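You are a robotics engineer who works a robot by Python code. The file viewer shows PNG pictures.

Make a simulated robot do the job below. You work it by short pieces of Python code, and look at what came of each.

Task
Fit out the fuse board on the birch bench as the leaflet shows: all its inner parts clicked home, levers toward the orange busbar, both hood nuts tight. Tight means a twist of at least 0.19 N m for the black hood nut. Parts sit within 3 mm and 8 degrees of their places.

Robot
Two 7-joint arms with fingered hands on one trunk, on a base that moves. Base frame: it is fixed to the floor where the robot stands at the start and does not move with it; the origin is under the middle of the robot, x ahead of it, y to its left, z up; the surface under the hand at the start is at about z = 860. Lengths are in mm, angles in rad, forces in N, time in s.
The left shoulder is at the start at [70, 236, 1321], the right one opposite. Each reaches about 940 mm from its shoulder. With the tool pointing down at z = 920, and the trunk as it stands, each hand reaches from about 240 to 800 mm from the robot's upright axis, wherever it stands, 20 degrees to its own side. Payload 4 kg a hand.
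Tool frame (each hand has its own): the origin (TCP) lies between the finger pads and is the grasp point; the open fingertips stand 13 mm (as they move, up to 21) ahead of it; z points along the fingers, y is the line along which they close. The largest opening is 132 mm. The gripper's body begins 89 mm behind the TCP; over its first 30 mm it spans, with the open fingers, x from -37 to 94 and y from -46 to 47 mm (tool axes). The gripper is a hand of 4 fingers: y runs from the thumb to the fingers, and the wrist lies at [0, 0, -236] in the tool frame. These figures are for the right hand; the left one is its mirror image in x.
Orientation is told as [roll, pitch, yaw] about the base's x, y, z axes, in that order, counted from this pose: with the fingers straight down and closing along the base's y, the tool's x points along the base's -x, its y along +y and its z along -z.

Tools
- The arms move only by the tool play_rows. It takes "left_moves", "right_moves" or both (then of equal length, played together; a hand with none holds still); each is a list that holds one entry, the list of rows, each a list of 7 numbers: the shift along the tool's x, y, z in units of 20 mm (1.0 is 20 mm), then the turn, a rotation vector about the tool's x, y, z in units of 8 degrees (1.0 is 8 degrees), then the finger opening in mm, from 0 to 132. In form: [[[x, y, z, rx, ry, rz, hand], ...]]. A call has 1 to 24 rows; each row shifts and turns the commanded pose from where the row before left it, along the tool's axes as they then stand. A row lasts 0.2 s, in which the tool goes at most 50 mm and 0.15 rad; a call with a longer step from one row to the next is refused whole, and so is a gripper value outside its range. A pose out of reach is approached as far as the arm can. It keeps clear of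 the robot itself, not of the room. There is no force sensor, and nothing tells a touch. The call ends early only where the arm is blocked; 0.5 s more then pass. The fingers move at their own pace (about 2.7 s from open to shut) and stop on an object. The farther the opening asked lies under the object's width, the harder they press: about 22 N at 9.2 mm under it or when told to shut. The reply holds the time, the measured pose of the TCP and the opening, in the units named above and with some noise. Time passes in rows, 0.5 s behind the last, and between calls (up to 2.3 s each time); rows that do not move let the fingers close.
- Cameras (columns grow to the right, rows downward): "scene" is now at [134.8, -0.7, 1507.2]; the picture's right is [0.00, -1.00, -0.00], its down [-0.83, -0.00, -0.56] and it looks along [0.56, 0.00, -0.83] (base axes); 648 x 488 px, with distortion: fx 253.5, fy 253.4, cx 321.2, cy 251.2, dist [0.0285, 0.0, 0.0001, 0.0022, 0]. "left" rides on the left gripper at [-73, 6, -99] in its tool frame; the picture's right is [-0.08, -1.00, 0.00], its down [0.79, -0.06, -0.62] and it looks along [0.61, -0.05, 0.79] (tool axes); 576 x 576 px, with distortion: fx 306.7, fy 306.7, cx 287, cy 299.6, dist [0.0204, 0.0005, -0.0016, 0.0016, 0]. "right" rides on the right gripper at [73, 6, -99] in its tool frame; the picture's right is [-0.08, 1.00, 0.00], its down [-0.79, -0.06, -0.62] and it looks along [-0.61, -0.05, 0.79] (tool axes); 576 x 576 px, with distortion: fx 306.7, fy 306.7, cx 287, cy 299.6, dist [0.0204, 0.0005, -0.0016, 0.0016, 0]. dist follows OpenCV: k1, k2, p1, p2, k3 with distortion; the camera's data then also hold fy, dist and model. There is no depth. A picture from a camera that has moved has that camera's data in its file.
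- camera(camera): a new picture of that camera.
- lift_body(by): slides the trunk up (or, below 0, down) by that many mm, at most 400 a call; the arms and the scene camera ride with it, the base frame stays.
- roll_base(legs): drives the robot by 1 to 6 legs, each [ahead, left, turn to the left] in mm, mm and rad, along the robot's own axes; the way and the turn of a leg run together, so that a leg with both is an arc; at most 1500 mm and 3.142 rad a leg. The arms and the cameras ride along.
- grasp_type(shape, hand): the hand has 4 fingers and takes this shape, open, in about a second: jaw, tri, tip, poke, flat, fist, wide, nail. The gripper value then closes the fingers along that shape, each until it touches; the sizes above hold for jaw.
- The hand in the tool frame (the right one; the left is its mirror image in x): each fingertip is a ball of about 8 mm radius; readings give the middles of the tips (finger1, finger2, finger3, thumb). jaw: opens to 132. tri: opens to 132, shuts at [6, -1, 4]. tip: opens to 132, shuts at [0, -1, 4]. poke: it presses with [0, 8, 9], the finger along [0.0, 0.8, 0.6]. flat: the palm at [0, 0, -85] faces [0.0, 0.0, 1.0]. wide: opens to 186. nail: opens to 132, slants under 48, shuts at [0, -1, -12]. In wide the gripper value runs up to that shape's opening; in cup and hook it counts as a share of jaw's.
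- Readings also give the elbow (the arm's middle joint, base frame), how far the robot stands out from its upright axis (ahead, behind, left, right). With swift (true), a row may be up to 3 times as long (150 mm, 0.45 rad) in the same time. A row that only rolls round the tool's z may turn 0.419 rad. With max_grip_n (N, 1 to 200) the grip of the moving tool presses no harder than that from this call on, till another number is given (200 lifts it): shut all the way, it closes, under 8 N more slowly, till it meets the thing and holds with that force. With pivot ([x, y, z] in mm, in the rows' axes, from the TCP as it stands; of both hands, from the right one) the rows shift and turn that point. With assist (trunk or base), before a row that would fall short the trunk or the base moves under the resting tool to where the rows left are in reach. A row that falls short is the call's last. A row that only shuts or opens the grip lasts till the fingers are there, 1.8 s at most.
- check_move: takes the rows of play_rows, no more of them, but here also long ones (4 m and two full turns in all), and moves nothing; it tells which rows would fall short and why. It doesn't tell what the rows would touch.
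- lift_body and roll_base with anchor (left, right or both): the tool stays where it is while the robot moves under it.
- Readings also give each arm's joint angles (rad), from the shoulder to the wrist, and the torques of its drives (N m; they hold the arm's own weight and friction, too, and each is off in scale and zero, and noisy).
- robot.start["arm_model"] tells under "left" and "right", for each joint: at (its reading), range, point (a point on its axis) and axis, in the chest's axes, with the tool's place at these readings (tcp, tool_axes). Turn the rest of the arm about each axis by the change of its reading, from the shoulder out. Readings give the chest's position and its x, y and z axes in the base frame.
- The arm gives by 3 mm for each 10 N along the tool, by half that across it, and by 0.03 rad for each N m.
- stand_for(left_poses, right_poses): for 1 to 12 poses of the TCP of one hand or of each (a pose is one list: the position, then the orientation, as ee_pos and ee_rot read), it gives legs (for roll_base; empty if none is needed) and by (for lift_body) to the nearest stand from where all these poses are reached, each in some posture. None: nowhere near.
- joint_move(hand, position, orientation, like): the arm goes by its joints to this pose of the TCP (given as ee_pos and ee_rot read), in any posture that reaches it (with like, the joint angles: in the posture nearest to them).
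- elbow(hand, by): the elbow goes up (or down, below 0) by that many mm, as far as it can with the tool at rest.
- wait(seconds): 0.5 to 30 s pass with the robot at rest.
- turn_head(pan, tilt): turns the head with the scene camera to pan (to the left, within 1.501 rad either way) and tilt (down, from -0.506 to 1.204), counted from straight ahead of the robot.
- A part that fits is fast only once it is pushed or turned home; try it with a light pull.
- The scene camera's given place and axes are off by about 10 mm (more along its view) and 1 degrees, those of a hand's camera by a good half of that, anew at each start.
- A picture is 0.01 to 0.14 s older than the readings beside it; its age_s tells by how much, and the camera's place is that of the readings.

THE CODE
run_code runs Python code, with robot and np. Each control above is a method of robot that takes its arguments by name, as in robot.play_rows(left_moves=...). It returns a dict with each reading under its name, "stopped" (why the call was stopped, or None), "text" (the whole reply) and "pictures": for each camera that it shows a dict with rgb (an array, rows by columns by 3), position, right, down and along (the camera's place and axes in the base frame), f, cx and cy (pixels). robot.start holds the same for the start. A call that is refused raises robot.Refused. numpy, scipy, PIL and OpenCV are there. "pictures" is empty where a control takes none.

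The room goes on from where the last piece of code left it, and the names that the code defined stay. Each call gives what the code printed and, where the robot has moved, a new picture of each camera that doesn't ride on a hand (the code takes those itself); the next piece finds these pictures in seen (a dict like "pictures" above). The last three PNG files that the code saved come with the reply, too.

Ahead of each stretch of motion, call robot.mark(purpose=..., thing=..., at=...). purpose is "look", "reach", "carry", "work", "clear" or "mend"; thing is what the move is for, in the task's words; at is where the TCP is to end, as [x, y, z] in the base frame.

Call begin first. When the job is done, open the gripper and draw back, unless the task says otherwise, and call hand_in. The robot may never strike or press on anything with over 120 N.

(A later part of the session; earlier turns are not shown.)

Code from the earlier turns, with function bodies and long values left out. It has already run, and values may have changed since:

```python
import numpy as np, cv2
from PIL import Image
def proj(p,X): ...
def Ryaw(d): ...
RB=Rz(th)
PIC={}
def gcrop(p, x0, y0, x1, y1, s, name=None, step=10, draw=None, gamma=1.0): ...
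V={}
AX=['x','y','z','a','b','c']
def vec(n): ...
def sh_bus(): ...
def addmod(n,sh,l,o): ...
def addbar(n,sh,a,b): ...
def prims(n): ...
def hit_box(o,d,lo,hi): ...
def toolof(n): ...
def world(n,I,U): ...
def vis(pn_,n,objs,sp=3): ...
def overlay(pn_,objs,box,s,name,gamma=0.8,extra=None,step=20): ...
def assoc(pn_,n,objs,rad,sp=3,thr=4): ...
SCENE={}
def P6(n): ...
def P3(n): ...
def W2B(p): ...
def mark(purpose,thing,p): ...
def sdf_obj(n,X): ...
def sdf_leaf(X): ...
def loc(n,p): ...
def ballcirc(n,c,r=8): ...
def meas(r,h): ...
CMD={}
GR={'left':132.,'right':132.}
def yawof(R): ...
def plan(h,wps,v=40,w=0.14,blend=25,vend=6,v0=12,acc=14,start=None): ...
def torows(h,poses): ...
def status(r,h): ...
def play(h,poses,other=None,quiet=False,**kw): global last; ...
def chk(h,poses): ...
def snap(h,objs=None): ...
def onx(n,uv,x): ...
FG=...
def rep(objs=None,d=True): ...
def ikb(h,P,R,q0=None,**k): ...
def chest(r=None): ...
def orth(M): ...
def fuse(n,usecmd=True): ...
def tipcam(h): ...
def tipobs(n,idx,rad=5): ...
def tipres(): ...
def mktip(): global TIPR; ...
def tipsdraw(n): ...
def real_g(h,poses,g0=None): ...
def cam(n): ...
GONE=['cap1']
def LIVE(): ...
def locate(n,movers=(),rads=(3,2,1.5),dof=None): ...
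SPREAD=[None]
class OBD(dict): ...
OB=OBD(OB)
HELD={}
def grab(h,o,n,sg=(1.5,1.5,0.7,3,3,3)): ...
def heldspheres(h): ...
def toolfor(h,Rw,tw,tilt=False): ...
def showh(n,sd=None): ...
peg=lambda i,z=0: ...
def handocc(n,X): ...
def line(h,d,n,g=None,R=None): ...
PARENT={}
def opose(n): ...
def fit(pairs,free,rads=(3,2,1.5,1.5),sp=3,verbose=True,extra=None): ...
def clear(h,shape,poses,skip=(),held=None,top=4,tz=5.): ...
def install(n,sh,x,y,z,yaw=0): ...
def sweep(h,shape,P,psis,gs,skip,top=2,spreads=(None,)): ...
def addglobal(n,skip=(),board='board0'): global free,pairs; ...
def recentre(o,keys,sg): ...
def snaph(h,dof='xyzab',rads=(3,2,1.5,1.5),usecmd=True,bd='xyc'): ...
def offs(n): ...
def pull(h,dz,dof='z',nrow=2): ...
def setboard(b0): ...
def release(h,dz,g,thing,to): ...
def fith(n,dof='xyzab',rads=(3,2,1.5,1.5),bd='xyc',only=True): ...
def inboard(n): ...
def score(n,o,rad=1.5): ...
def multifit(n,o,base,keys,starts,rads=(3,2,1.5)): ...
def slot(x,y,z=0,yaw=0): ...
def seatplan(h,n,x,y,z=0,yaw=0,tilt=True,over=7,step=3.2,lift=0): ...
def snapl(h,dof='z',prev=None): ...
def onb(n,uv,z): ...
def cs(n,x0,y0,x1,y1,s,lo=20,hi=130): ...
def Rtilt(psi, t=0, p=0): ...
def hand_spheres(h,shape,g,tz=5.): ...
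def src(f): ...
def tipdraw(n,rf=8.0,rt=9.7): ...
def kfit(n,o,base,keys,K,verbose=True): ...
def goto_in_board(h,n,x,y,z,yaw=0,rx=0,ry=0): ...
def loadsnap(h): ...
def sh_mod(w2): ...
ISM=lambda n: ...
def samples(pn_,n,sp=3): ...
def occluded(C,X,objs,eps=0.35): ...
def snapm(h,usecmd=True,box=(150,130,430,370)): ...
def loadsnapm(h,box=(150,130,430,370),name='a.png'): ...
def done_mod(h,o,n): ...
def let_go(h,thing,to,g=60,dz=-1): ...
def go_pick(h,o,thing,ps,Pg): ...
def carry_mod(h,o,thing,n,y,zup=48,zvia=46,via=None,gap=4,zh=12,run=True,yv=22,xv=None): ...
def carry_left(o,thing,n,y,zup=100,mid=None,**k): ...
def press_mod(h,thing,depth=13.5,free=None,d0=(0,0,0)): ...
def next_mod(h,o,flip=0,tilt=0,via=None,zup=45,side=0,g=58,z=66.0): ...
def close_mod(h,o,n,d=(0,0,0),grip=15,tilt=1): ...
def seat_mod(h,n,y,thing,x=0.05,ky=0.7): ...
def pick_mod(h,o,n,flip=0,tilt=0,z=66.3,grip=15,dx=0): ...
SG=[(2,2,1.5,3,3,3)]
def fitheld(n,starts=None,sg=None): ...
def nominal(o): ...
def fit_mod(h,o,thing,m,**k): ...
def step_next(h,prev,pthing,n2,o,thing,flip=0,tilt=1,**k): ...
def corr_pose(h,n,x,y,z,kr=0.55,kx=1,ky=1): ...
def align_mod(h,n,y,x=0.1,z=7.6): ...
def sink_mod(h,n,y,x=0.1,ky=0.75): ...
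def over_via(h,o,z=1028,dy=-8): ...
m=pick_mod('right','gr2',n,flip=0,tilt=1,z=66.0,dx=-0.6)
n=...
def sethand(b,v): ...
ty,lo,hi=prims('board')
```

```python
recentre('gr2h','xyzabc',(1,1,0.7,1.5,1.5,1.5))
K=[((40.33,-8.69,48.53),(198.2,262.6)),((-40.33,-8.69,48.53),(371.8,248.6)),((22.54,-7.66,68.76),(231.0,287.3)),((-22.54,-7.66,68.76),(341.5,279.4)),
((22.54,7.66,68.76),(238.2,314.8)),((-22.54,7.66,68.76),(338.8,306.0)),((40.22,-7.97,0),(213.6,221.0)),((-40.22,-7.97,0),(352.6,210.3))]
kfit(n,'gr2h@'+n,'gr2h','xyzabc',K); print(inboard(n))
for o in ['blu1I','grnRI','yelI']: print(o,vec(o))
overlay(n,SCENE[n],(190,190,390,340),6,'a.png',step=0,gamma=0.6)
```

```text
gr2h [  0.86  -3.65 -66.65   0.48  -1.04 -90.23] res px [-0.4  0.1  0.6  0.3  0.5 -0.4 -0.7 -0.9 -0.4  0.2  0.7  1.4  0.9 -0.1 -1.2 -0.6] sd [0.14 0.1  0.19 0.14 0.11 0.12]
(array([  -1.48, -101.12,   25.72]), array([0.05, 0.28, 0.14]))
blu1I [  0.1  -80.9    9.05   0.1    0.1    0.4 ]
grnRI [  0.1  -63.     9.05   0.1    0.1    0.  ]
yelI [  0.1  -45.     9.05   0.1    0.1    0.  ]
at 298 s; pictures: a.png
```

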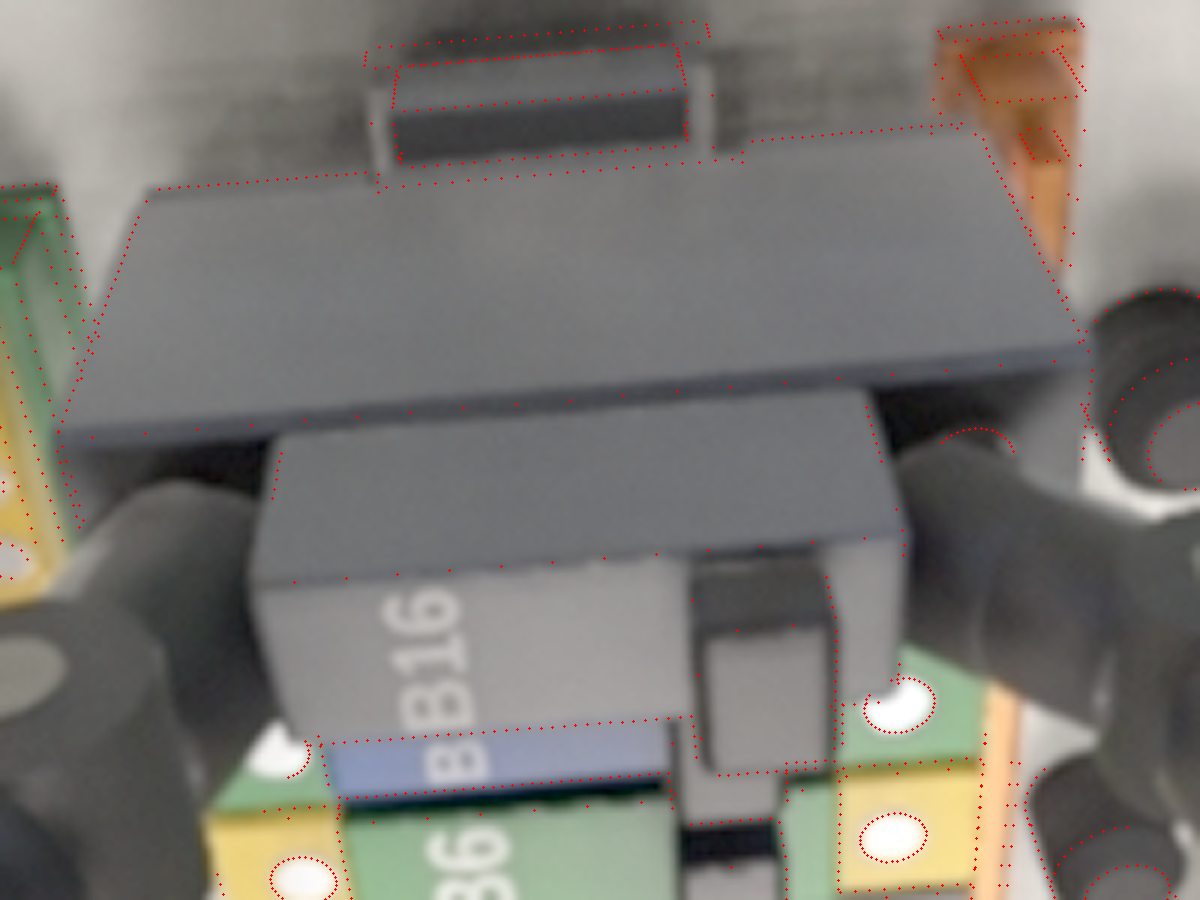

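```python
sethand('gr2h',[-0.42,-3.85,-65.0,0.24,-1.09,-90.06])
overlay(m,['gr2h@'+m],(190,190,390,340),6,'a.png',step=10,gamma=0.6)
A=cv2.cvtColor(PIC[m]['rgb'],cv2.COLOR_RGB2GRAY).astype(np.float32); B=cv2.cvtColor(PIC[n]['rgb'],cv2.COLOR_RGB2GRAY).astype(np.float32)
def shift(A,B,box,r=5):
    x0,y0,x1,y1=box; s=4; up=lambda I:cv2.resize(I,None,fx=s,fy=s,interpolation=cv2.INTER_CUBIC)
    T=up(A[y0:y1,x0:x1]); S=up(B[y0-r:y1+r,x0-r:x1+r]); c=cv2.matchTemplate(S,T,cv2.TM_CCOEFF_NORMED); j,i=np.unravel_index(c.argmax(),c.shape); return (i/s-r,j/s-r,round(float(c.max()),2))
for nm,b in dict(text=(250,285,272,310),lever=(300,278,333,300),noseL=(226,255,245,270),noseR=(325,247,345,262)).items(): print(nm,shift(A,B,b))
```

```text
text (np.float64(0.25), np.float64(-0.5), 0.97)
lever (np.float64(0.0), np.float64(-1.0), 0.98)
noseL (np.float64(0.0), np.float64(-0.25), 0.99)
noseR (np.float64(0.25), np.float64(-0.5), 0.99)
at 298 s; pictures: a.png
```

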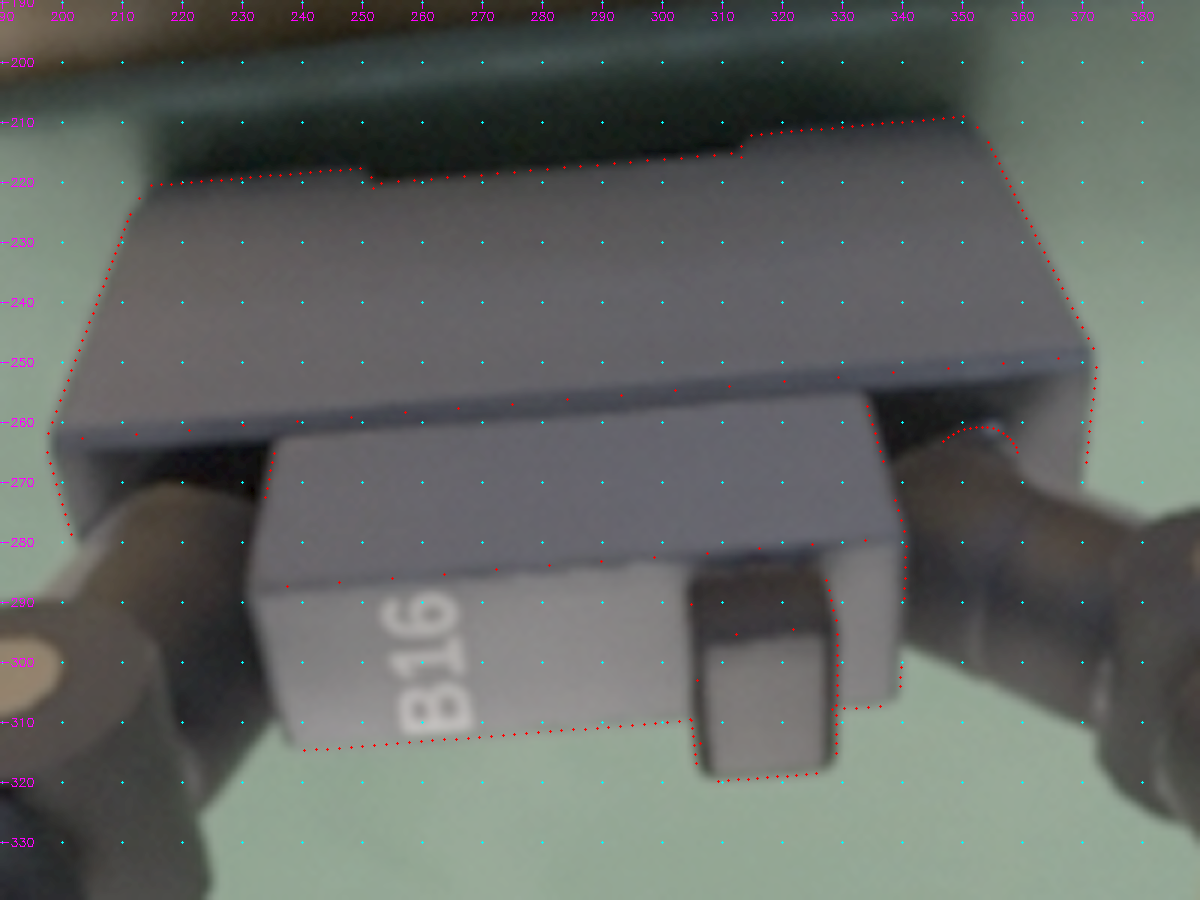

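```python
sethand('gr2h',[-0.42,-3.85,-65.0,0.24,-1.09,-90.06])
def snapk(h,usecmd=True,box=(170,150,410,360),name='a.png',ref=None):
    n=snap(h,LIVE()); fuse(n,usecmd); SCENE[n].append(f'{HELD[h]}@{n}')
    recentre('board','xyc',(2,2,1)); objs=[a for a in SCENE[n] if a=='board' or a in PARENT]
    fit([(n,a) for a in objs],P6(n)+['board.x','board.y','board.c'],rads=(4,3,2,1.5),verbose=False); print('board',vec('board')); showh(n)
    if ref:
        A=cv2.cvtColor(PIC[ref]['rgb'],cv2.COLOR_RGB2GRAY).astype(np.float32); B=cv2.cvtColor(PIC[n]['rgb'],cv2.COLOR_RGB2GRAY).astype(np.float32)
        for nm,b in dict(text=(250,285,272,310),lever=(300,278,333,300),noseL=(226,255,245,270),noseR=(325,247,345,262)).items(): print(nm,np.array(shift(A,B,b)),end='; ')
    overlay(n,SCENE[n],box,5,name,step=0,gamma=0.65); return n
h='right'
P1,R1=corr_pose(h,n,0.0,-99.3,16.0,kr=0.5); P0=CMD[h][0]; Pm=P1+[0,-0.3*(P1-P0)[1],0.35*(P0-P1)[2]]
play(h,[(0.5*(P0+Pm),R1,0),(Pm,R1,0),(P1+[0,0,0.6],R1,0),(P1,R1,0)]); n=snapk(h,ref=m)
```

```text
shift [ 1.08  2.96 -4.89] turn [ 0.1  -0.12 -0.15]
right t=299.7 stop=None cmd=[648.86  14.53 956.26] yaw=90.2 meas-cmd=[-1.56  0.46  2.74] rot(mrad)=[ 0. -0.  2.] grip=41.1 tips=[[23.3, 88.4, -1.8], [0.2, 25.0, 4.7], [-23.2, 87.2, 0.4], [0.3, -30.8, 2.4]]
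   q=[1.763, 0.347, -2.051, 1.445, -1.189, 0.241, -0.471] tau=[18.56, -0.22, 4.86, -2.31, -0.13, -0.05, -0.16] trunk=[-800.0, 140.0]
Traceback (most recent call last):
  File "code184", line 13, in <module>
    play(h,[(0.5*(P0+Pm),R1,0),(Pm,R1,0),(P1+[0,0,0.6],R1,0),(P1,R1,0)]); n=snapk(h,ref=m)
                                                                            ~~~~~^^^^^^^^^
  File "code184", line 4, in snapk
    n=snap(h,LIVE()); fuse(n,usecmd); SCENE[n].append(f'{HELD[h]}@{n}')
  File "code20", line 61, in snap
    addpic(n,robot.camera(camera=h)['pictures'][h],h,last); SCENE[n]=list(objs or OB)
    ~~~~~~^^^^^^^^^^^^^^^^^^^^^^^^^^^^^^^^^^^^^^^^^^^^^^^^
  File "code15", line 12, in addpic
    q=p if bench else B(p); q['cam']=cam; PIC[n]=q
                      ~^^^
TypeError: 'numpy.ndarray' object is not callable
at 300 s; pictures: scene
```

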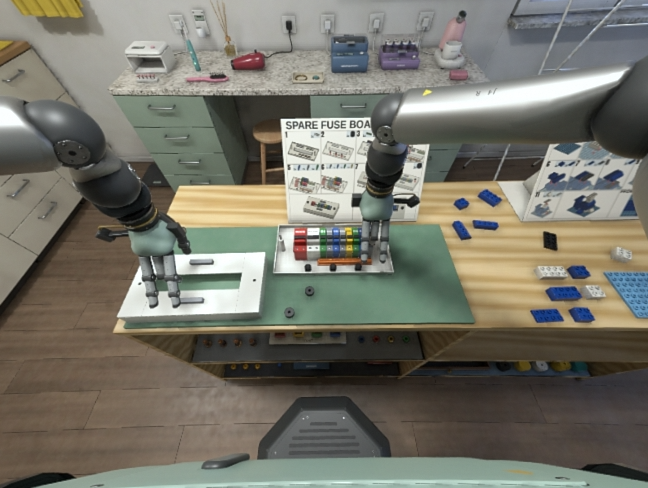

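```python
import linecache,re
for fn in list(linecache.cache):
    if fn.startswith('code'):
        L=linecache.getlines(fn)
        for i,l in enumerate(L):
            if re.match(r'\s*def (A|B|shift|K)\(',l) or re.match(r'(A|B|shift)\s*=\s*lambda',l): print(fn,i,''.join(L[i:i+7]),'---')
# which of my functions use globals A / B / K / shift / h / R / t ?
import types,dis
for nm,f in list(globals().items()):
    if isinstance(f,types.FunctionType) and f.__code__.co_filename.startswith('code'):
        def gl(c):
            s={i.argval for i in dis.get_instructions(c) if i.opname=='LOAD_GLOBAL'}
            for k in c.co_consts:
                if isinstance(k,types.CodeType): s|=gl(k)
            return s
        u=gl(f.__code__)&{'A','B','K','shift','h','R','t','ty','lo','hi','a','o','b','nm','f','p','r','g','P0','P1','R1','Pm','L','i','l','fn'}
        if u: print(nm,u)
```

```text
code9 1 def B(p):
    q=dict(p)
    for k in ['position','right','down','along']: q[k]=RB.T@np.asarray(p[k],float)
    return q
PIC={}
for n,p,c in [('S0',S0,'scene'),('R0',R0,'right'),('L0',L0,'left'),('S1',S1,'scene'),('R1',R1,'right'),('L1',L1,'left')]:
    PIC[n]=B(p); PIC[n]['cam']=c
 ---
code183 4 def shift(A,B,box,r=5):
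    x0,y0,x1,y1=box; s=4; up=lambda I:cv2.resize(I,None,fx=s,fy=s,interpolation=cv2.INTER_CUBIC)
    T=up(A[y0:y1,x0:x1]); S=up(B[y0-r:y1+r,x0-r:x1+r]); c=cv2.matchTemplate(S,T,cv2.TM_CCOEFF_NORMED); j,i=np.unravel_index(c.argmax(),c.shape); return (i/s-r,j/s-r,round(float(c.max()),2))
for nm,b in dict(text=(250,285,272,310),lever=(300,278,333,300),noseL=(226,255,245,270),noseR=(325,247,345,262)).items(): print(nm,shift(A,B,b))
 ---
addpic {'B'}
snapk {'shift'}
at 300 s; pictures: none, as the robot has not moved
```

```python
def B(p):
    q=dict(p)
    for k in ['position','right','down','along']: q[k]=RB.T@np.asarray(p[k],float)
    return q
n=snapk('right',ref=m)
```

```text
board [649.4  112.89   0.     0.     0.     0.35]
R143 tool-cmd [-0.98  0.22  1.85] rot mrad [-0.3  2.2  1.9] noise [-0.03 -0.02  0.57 -1.    1.85  0.02]
  in hand [ -0.42  -3.85 -65.     0.24  -1.09 -90.06] sd  | in board [  0.48 -98.73  22.74] [ 0.08  0.02 -0.06]
text [ 0.25 -0.25  0.97]; lever [ 0.   -0.75  0.98]; noseL [ 0.   -0.5   0.99]; noseR [ 0.25 -0.75  0.99];
at 300 s; pictures: a.png
```

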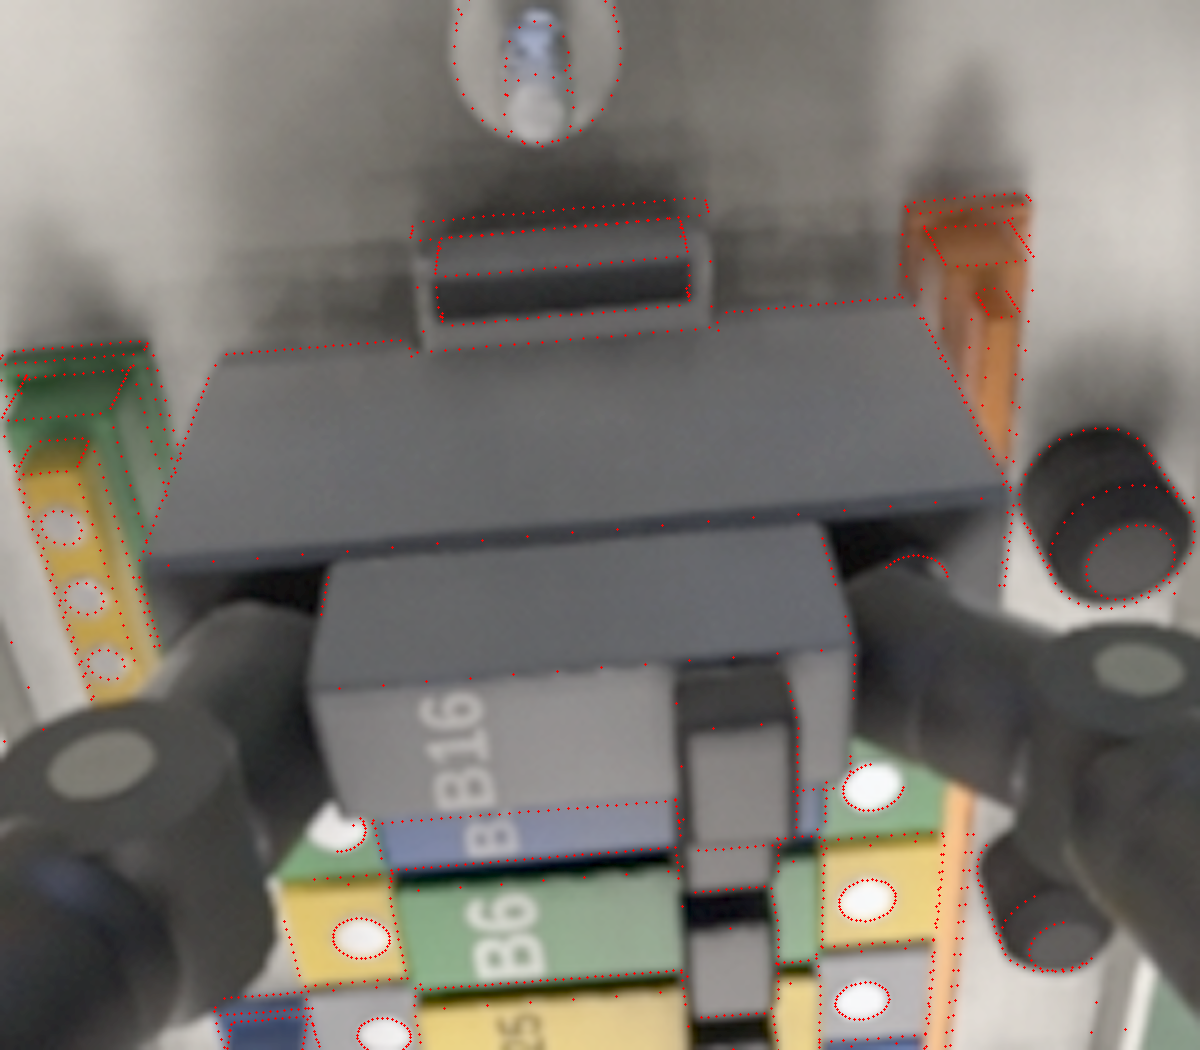

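```python
P1,R1=corr_pose(h,n,0.1,-99.0,3.3,kr=0.0,kx=0.7,ky=0.7); P0=CMD[h][0]; dz=P0[2]-P1[2]
play(h,[(P1+[0,0,(1-k)*dz],R1,0) for k in (0.15,0.38,0.62,0.83,1)]); n=snapk(h,False,ref=m)
```

```text
shift [ -0.27  -0.17 -12.96] turn [-0. -0.  0.]
right t=301.0 stop=None cmd=[648.59  14.36 943.3 ] yaw=90.2 meas-cmd=[-2.91 -0.52  1.4 ] rot(mrad)=[ 0. -0.  2.] grip=41.1 tips=[[23.3, 88.4, -1.8], [0.1, 26.9, 3.9], [-23.2, 87.2, 0.4], [0.3, -30.8, 2.4]]
   q=[1.74, 0.346, -2.058, 1.435, -1.173, 0.225, -0.475] tau=[17.8, -0.51, 4.62, -2.16, -0.06, -0.14, -0.13] trunk=[-800.0, 140.0]
board [648.5  112.34   0.     0.     0.     0.33]
R144 tool-cmd [-2.04 -0.47  2.34] rot mrad [-1.   2.   1.8] noise [ 0.1   0.06  0.72 -1.62  2.44 -0.07]
  in hand [ -0.42  -3.85 -65.     0.24  -1.09 -90.06] sd  | in board [  0.1  -99.08  10.26] [ 0.04  0.01 -0.05]
text [ 0.25 -0.5   0.98]; lever [ 0.25 -0.75  0.98]; noseL [ 0.25 -0.5   0.99]; noseR [ 0.25 -0.5   0.99];
at 301 s; pictures: scene, a.png
```

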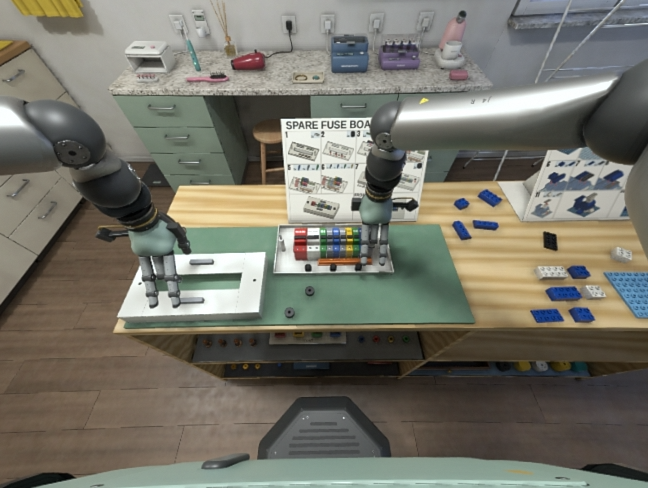

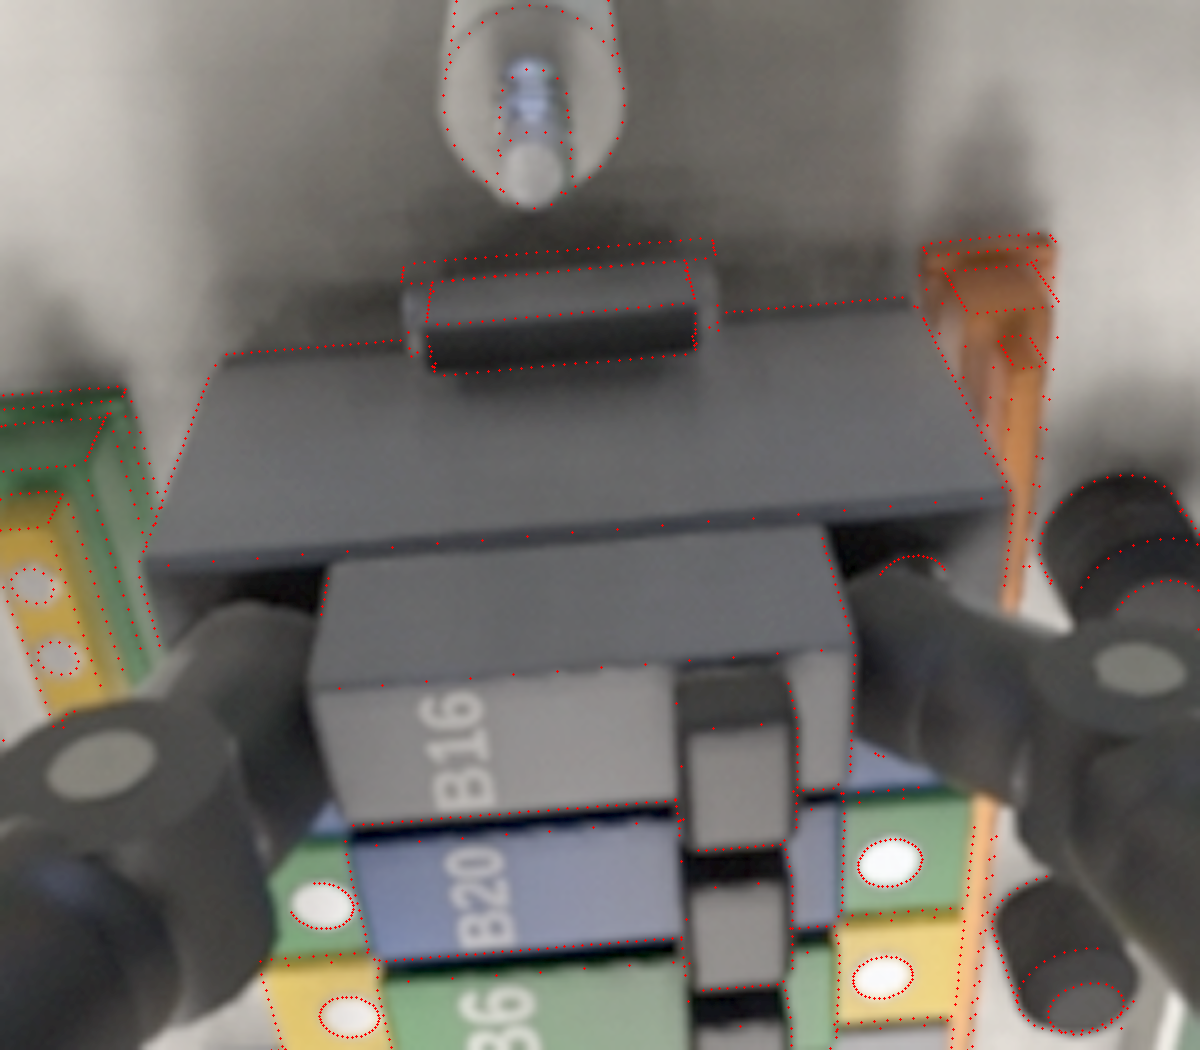

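```python
SG[0]=(0.1,0.1,0.15,0.1,0.1,0.1)
n1,n2=press_mod('right','last grey breaker',13.2)
SG[0]=(2,2,1.5,3,3,3)
```

```text
right t=302.1 stop=None cmd=[648.59  14.36 930.1 ] yaw=90.2 meas-cmd=[-1.52 -0.28 12.5 ] rot(mrad)=[  1. -14.  -1.] grip=41.9 tips=[[23.3, 88.4, -1.8], [0.0, 26.7, 4.2], [-23.2, 87.2, 0.4], [-0.2, -29.9, 3.1]]
   q=[1.731, 0.346, -2.058, 1.429, -1.164, 0.211, -0.476] tau=[8.73, -1.74, 1.11, -0.83, 0.71, -0.31, -0.13] trunk=[-800.0, 140.0]
scores [71, 66, 70, 70, 67, 70, 67] gr2h [ -0.25  -3.83 -64.66   0.04  -1.09 -90.09] sd [0.08 0.08 0.12 0.08 0.07 0.09]
R145 tool-cmd [-1.06 -0.4  13.36] rot mrad [ -0.3 -11.5   0. ] noise [ 0.43 -0.04  0.26 -1.01  3.09  0.67]
  in hand [ -0.25  -3.83 -64.66   0.04  -1.09 -90.09] sd [0.08 0.08 0.12 0.08 0.07 0.09] | in board [  1.94 -98.81   8.47] [-0.12 -0.77 -0.18]
right t=303.0 stop=None cmd=[648.59  14.36 946.06] yaw=90.2 meas-cmd=[-2.08  0.17 -1.76] rot(mrad)=[-1.  2.  1.] grip=41.1 tips=[[23.3, 88.4, -1.8], [0.0, 26.7, 4.2], [-23.2, 87.2, 0.4], [-0.1, -31.3, 3.0]]
   q=[1.738, 0.347, -2.053, 1.435, -1.178, 0.223, -0.475] tau=[20.57, -0.57, 6.43, -2.12, -0.03, 0.0, -0.04] trunk=[-800.0, 140.0]
scores [130, 130, 130, 69, 130, 69, 130] gr2h [ -0.49  -3.68 -65.18   0.3   -1.21 -90.04] sd [0.08 0.06 0.11 0.08 0.07 0.09]
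R146 tool-cmd [-1.6  -0.46 -1.05] rot mrad [-1.6  3.7  1.6] noise [ 0.79 -0.13  0.4  -1.94  2.55  0.12]
  in hand [ -0.49  -3.68 -65.18   0.3   -1.21 -90.04] sd [0.08 0.06 0.11 0.08 0.07 0.09] | in board [  0.27 -99.18   9.46] [ 0.07 -0.03 -0.05]
at 303 s; pictures: scene, a.png, b.png
```

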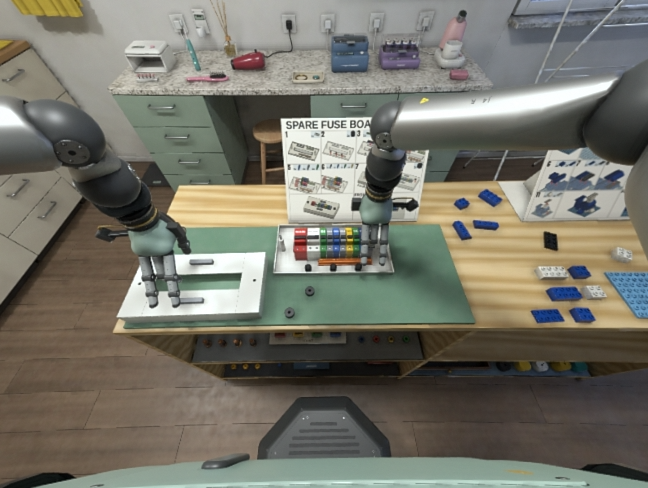

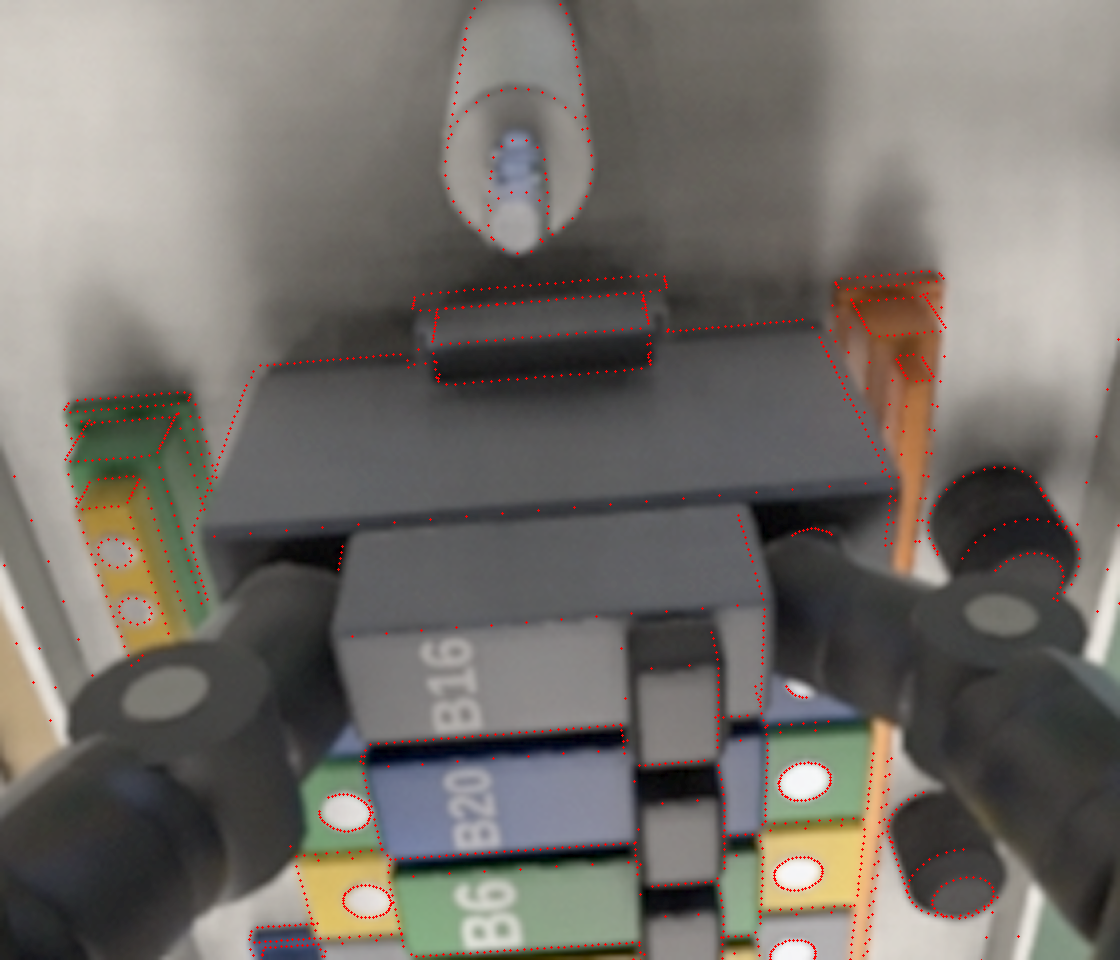

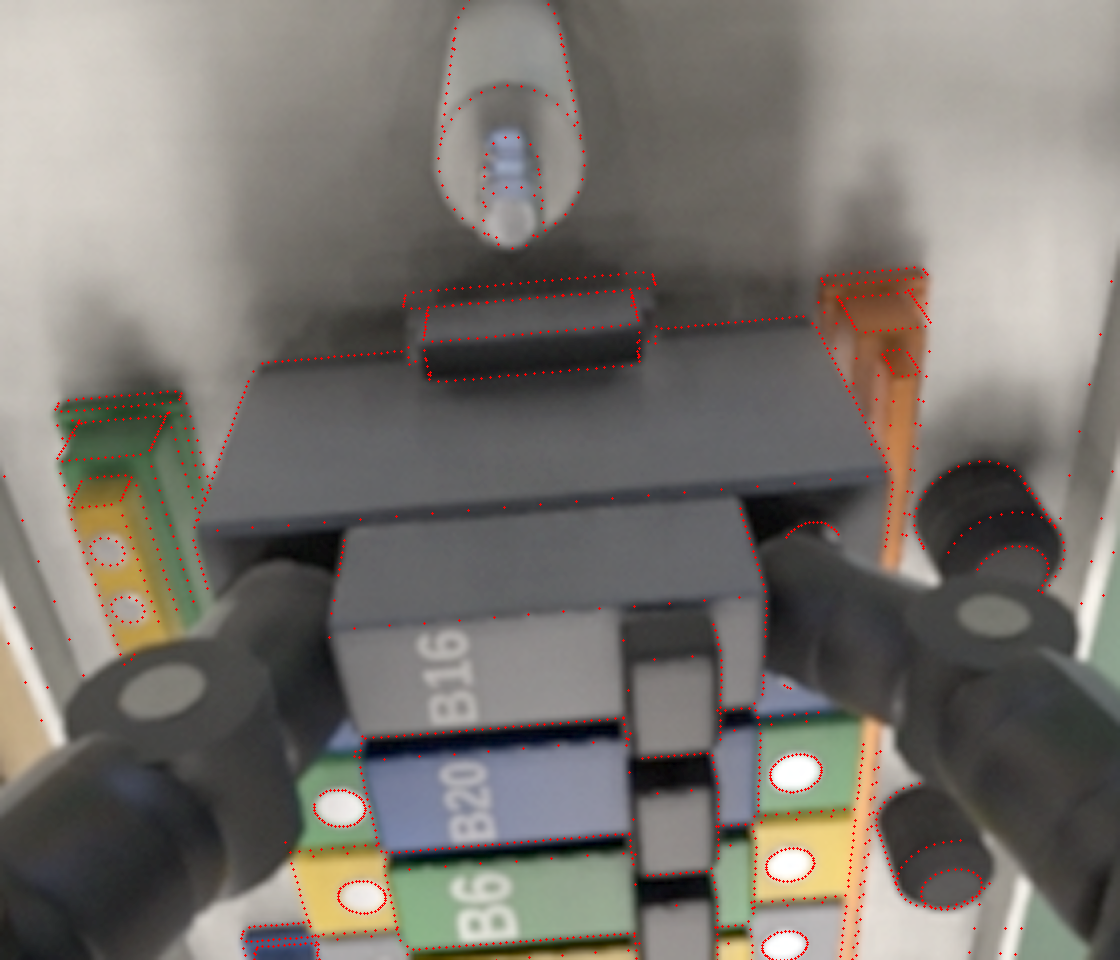

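```python
import glob
print(sorted(glob.glob('*.png')))
for o in ['hood','nutA','nutB']:
    print(o,vec(o),OB[o]); 
    for a in zip(*prims(o)): print('  ',*a)
print(list(PIC)[:30]); print(LIVE())
```

```text
['a.png', 'b.png', 'c.png', 'left.png', 'right.png', 'scene.png']
hood [525.31 462.69   0.     0.     0.     1.29] hood
   o [ -87.15 -164.81    0.  ] [ 87.15 164.81  41.06]
   h [ -23.77 -109.13   38.06] [ 23.77 109.13  41.06]
   d [ -3.6  141.07  41.05] [  3.6  148.28  41.06]
   d [  -3.6  -148.28   41.05] [   3.6  -141.07   41.06]
   b [ 49.37 -28.8   41.06] [60.67 28.8  55.13]
   b [-60.67 -28.8   41.06] [-49.37  28.8   55.13]
nutA [511.59 175.34   0.     0.     0.     0.  ] nut
   c [-12.01 -12.01   0.  ] [12.01 12.01 15.13]
   d [-3.33 -3.33 15.12] [ 3.33  3.33 15.13]
nutB [452.13 225.57   0.     0.     0.     0.  ] nut
   c [-12.01 -12.01   0.  ] [12.01 12.01 15.13]
   d [-3.33 -3.33 15.12] [ 3.33  3.33 15.13]
['S0', 'R0', 'L0', 'S1', 'R1', 'L1', 'R2', 'L3', 'S3', 'R4', 'R5', 'R6', 'R7', 'R8', 'R9', 'R10', 'R11', 'R12', 'R9g', 'R12g', 'R13', 'R14', 'R15', 'R16', 'R17', 'R18', 'R19', 'S20', 'R21', 'R22']
['board', 'nutA', 'nutB', 'hood', 'capP1', 'capP0', 'capP2', 'gbarI', 'busI', 'bbarI', 'mainI', 'rcdI', 'grnLI', 'gr3I', 'blu2I', 'gr1I', 'yelI', 'grnRI', 'blu1I']
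at 303 s; pictures: none, as the robot has not moved
```

```python
def rect_leaf(n,s=3):
    p=cam(n); Lh=np.hypot(162,253); u=np.arange(0,424,1/s); v=np.arange(0,Lh,1/s); U,Vv=np.meshgrid(u,v)
    k=1-Vv/Lh; X=np.stack([760+162*k,254-U,860+253*k],-1).reshape(-1,3)
    d=(X-p['position'])@p['along']; uv=proj(p,X); uv[d<20]=-10
    H,W=p['rgb'].shape[:2]; ok=(uv[:,0]>0)&(uv[:,0]<W)&(uv[:,1]>0)&(uv[:,1]<H)
    uv=uv.reshape(U.shape+(2,)).astype(np.float32)
    return cv2.remap(p['rgb'],uv[...,0],uv[...,1],cv2.INTER_CUBIC),uv,ok.reshape(U.shape)
res=[]
for nn in PIC:
    try: im,uv,ok=rect_leaf(nn,0.1)
    except Exception as e: continue
    lo_=slice(len(ok)//2,None)
    if ok[lo_].mean()<0.5: continue
    J=np.abs(np.cross(np.diff(uv,axis=1)[:-1],np.diff(uv,axis=0)[:,:-1]))/100
    res.append((round(float(np.sqrt(np.median(J[lo_][ok[lo_][:-1,:-1]]))),2),round(ok.mean(),2),nn))
print(sorted(res)[::-1][:15])
```

```text
[(1.33, np.float64(0.28), 'R10'), (1.32, np.float64(0.28), 'R11'), (1.29, np.float64(0.31), 'R9g'), (1.29, np.float64(0.31), 'R9'), (1.28, np.float64(0.26), 'R134'), (1.26, np.float64(0.35), 'R40'), (1.26, np.float64(0.29), 'R14'), (1.26, np.float64(0.27), 'R133'), (1.25, np.float64(0.27), 'R146'), (1.24, np.float64(0.27), 'R145'), (1.24, np.float64(0.27), 'R144'), (1.22, np.float64(0.39), 'R8'), (1.21, np.float64(0.3), 'R143'), (1.2, np.float64(0.3), 'R141'), (1.2, np.float64(0.29), 'L101')]
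at 303 s; pictures: none, as the robot has not moved
```

```python
res=[]
for nn in PIC:
    try: im,uv,ok=rect_leaf(nn,0.1)
    except Exception as e: continue
    if ok.mean()<0.6: continue
    J=np.abs(np.cross(np.diff(uv,axis=1)[:-1],np.diff(uv,axis=0)[:,:-1]))/100
    res.append((round(float(np.sqrt(np.median(J[ok[:-1,:-1]]))),2),round(float(ok.mean()),2),nn))
res=sorted(res)[::-1]; print(res[:15])
for nm,(a,b_,nn) in zip('ab',res[:2]): Image.fromarray(rect_leaf(nn,3.2)[0]).save(nm+'.png')
Image.fromarray(rect_leaf('R8',3.2)[0]).save('c.png')
```

```text
[(0.84, 0.68, 'R4'), (0.69, 0.95, 'R2'), (0.69, 0.95, 'R1'), (0.63, 1.0, 'R0'), (0.53, 0.64, 'L3'), (0.34, 1.0, 'S39'), (0.34, 1.0, 'S3'), (0.34, 1.0, 'S20'), (0.34, 1.0, 'S1'), (0.34, 1.0, 'S0')]
at 303 s; pictures: a.png, b.png, c.png
```

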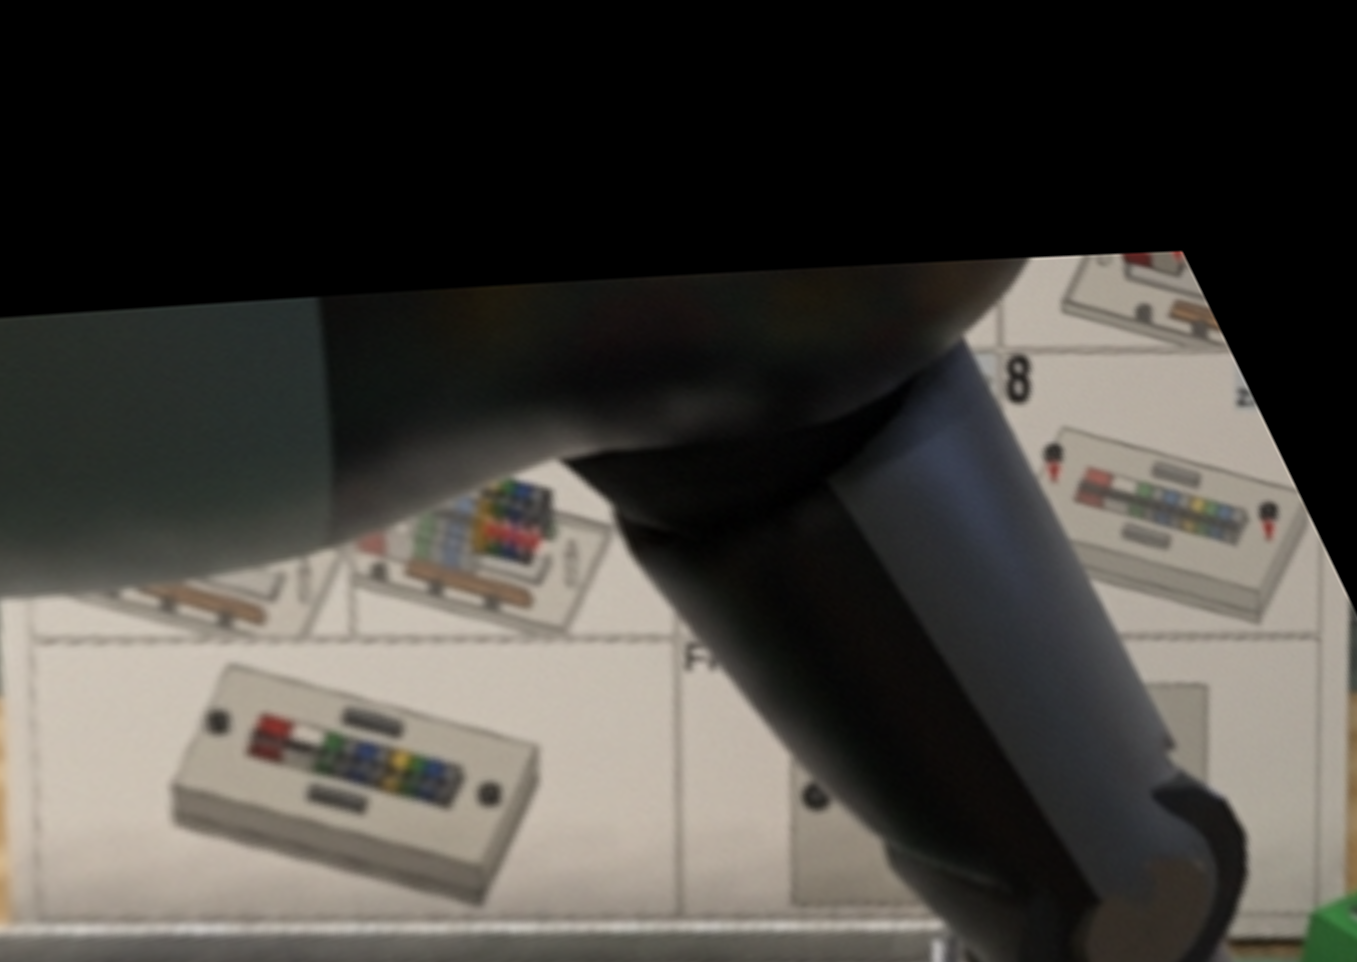

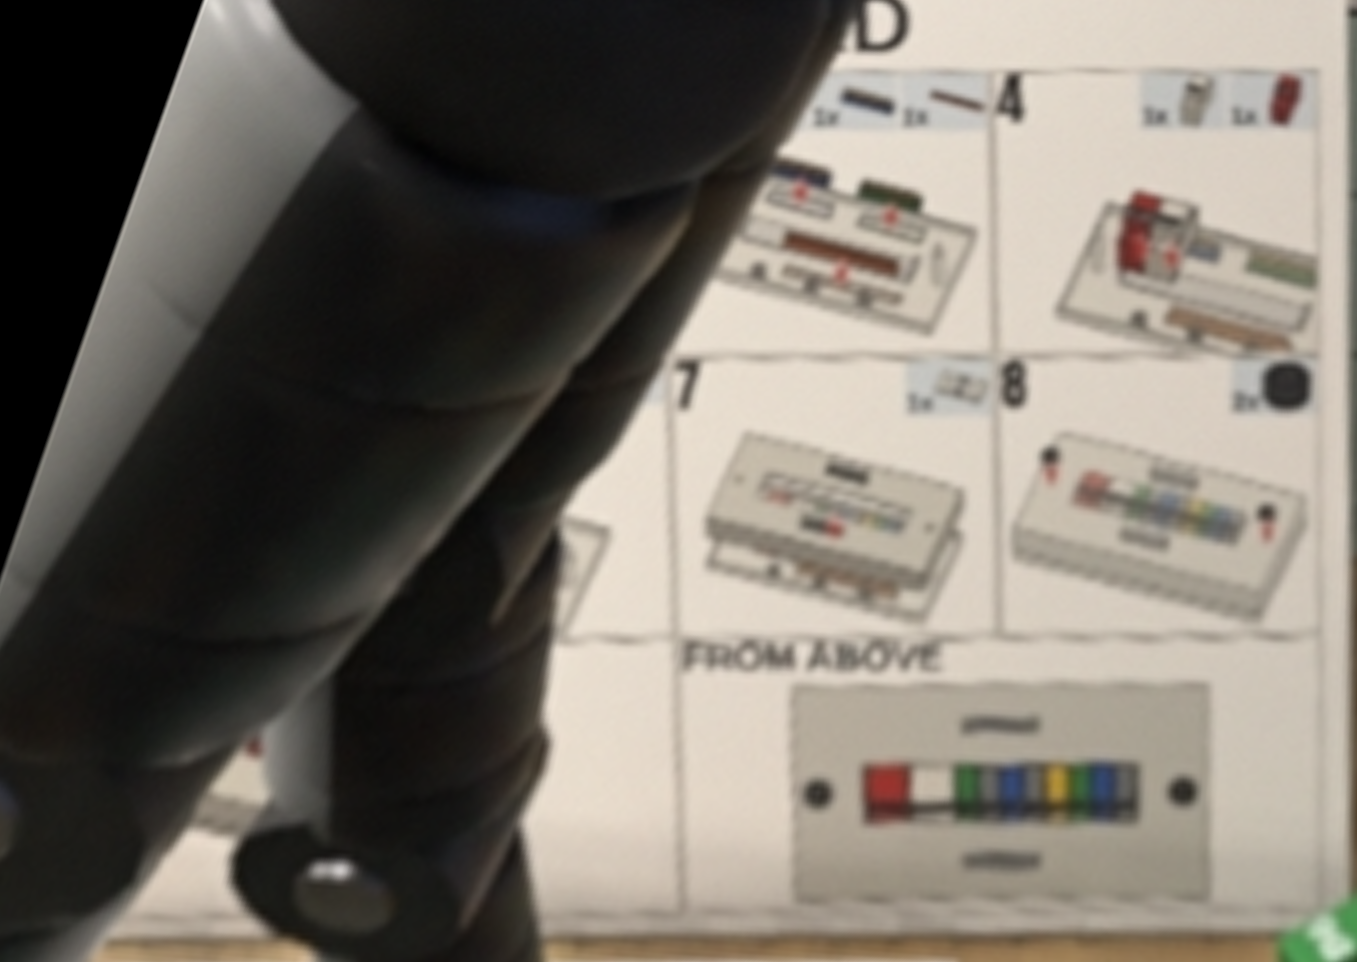

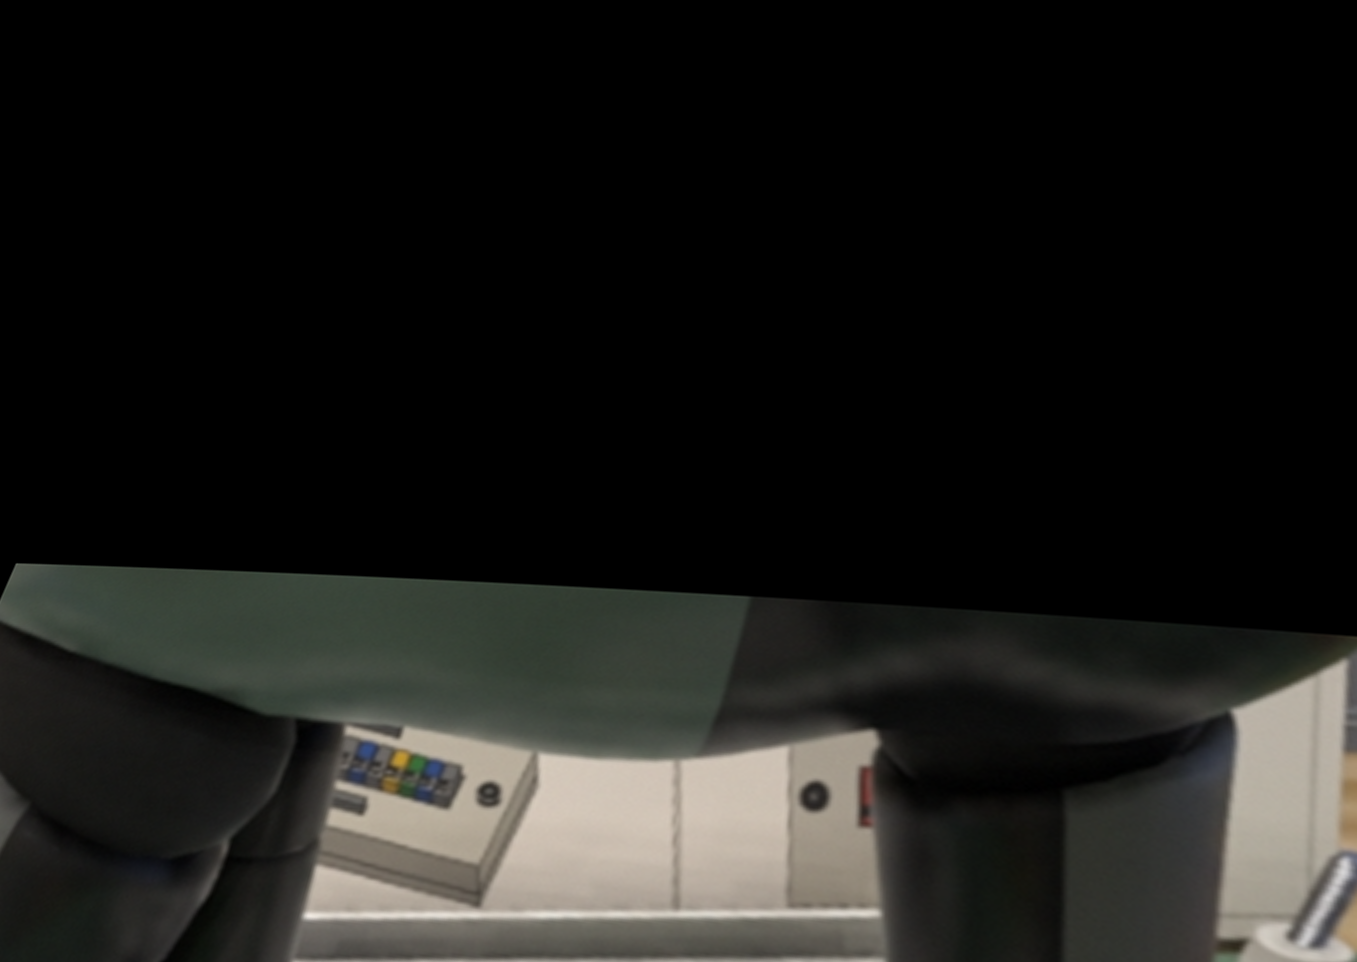

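```python
print(FG)
done_mod('right','gr2',n2); nominal('gr2')
vh=vec('hood').copy()
install('hoodI','hood',0,0,19.67,0); GONE.append('hood')
print(LIVE())
for h_,sy in (('right',-1),('left',1)):
  for shape,g,sp in (('jaw',20,None),('jaw',36,None),('tip',20,77),('tip',36,102)):
    for zc in (11,):
        SPREAD[0]=sp; P=loc('board',[0,sy*144.93,60.73+zc+4.5]); row=[]
        for psi in range(0,360,20):
            c=clear(h_,shape,[(P,Ryaw(psi),g)],skip=('hoodI','board','mat'),top=1)[0]; row.append(f'{psi}:{c[1][0]:.0f}')
        print(h_,shape,g,zc,' '.join(row))
SPREAD[0]=None; GONE.remove('hood'); GONE.append('hoodI'); print(LIVE())
```

```text
{'f': {0: ((24.4, -8.9), (38.7, -39.7)), 13: ((30, -10), (42.4, -41.5)), 25: ((35.3, -9.4), (45.8, -42)), 34: ((39.5, -9.5), (49, -42)), 50: ((47.2, -9.6), (53, -42.5)), 90: ((60.5, -12.6), (56.5, -44.5)), 132: ((70.6, -14.1), (58.8, -46))}, 't': {0: ((-21.3, -14.5), (-44.4, -38.9)), 13: ((-26.4, -14.2), (-46.4, -40.4)), 25: ((-31.3, -13), (-50.3, -41.6)), 34: ((-34.5, -12.8), (-52, -42)), 50: ((-39.5, -12), (-55, -42)), 90: ((-55, -11.5), (-57, -43)), 132: ((-70.7, -11.1), (-57.4, -42.3))}}
gr2I [  0.27 -99.18   9.46   0.07  -0.03  -0.05]
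['board', 'nutA', 'nutB', 'capP1', 'capP0', 'capP2', 'gbarI', 'busI', 'bbarI', 'mainI', 'rcdI', 'grnLI', 'gr3I', 'blu2I', 'gr1I', 'yelI', 'grnRI', 'blu1I', 'gr2I', 'hoodI']
right jaw 20 11 0:-0 20:-3 40:-5 60:-6 80:3 100:10 120:16 140:10 160:5 180:3 200:2 220:7 240:16 260:11 280:3 300:-3 320:-5 340:-8
right jaw 36 11 0:-4 20:-8 40:-8 60:-7 80:2 100:13 120:14 140:5 160:-0 180:-2 200:-3 220:4 240:13 260:13 280:3 300:-6 320:-8 340:-11
right tip 20 11 0:-8 20:-14 40:0 60:13 80:25 100:25 120:16 140:10 160:5 180:3 200:2 220:7 240:16 260:24 280:26 300:13 320:0 340:-14
right tip 36 11 0:-4 20:-7 40:2 60:14 80:25 100:24 120:14 140:5 160:-0 180:-2 200:-3 220:4 240:13 260:24 280:26 300:14 320:2 340:-3
left jaw 20 11 0:3 20:6 40:10 60:16 80:11 100:3 120:-5 140:-5 160:-3 180:1 200:-8 220:-4 240:-3 260:3 280:11 300:17 320:8 340:2
left jaw 36 11 0:-2 20:-0 40:5 60:14 80:14 100:3 120:-6 140:-8 160:-8 180:-4 200:-10 220:-8 240:-6 260:3 280:13 300:14 320:5 340:-2
left tip 20 11 0:3 20:6 40:10 60:16 80:25 100:26 120:13 140:1 160:-14 180:-8 200:-14 220:-0 240:13 260:26 280:25 300:17 320:8 340:2
left tip 36 11 0:-2 20:-0 40:5 60:14 80:24 100:26 120:14 140:3 160:-7 180:-4 200:-3 220:2 240:14 260:26 280:25 300:14 320:5 340:-2
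['board', 'nutA', 'nutB', 'hood', 'capP1', 'capP0', 'capP2', 'gbarI', 'busI', 'bbarI', 'mainI', 'rcdI', 'grnLI', 'gr3I', 'blu2I', 'gr1I', 'yelI', 'grnRI', 'blu1I', 'gr2I']
at 303 s; pictures: none, as the robot has not moved
```

```python
h='right'; P0,R0_=CMD[h]; Pw=np.array([458.,0,985]); Rw_=Ryaw(132)
wp=[(P0+[1,0,18],R0_,62,14),(P0+[-14,0,50],Ryaw(92),62,28),(np.array([520,5,1000.]),Ryaw(118),44),(Pw,Rw_,44)]
GR0=GR[h]; GR[h]=62; ps=plan(h,wp,v0=7,vend=6,w=0.145); GR[h]=GR0
for s_ in (102,88):
    SPREAD[0]=s_; print(clear(h,'tip',[(p+[-1.5,-0.5,2],r,g) for p,r,g in ps],top=4))
SPREAD[0]=None; print(len(ps),chk(h,ps)[:100])
```

```text
[('gr2I', (8.6, 'thumbtip')), ('blu1I', (11.2, 'thumbtip')), ('grnRI', (23.7, 'thumbtip')), ('yelI', (39.7, 'thumbtip'))]
[('gr2I', (8.6, 'thumbtip')), ('blu1I', (11.2, 'thumbtip')), ('grnRI', (23.7, 'thumbtip')), ('yelI', (39.7, 'thumbtip'))]
9 every row is in reach
right fingertips at the last pose, as now bent (base frame): [[362.0, -198.0,
at 303 s; pictures: scene
```

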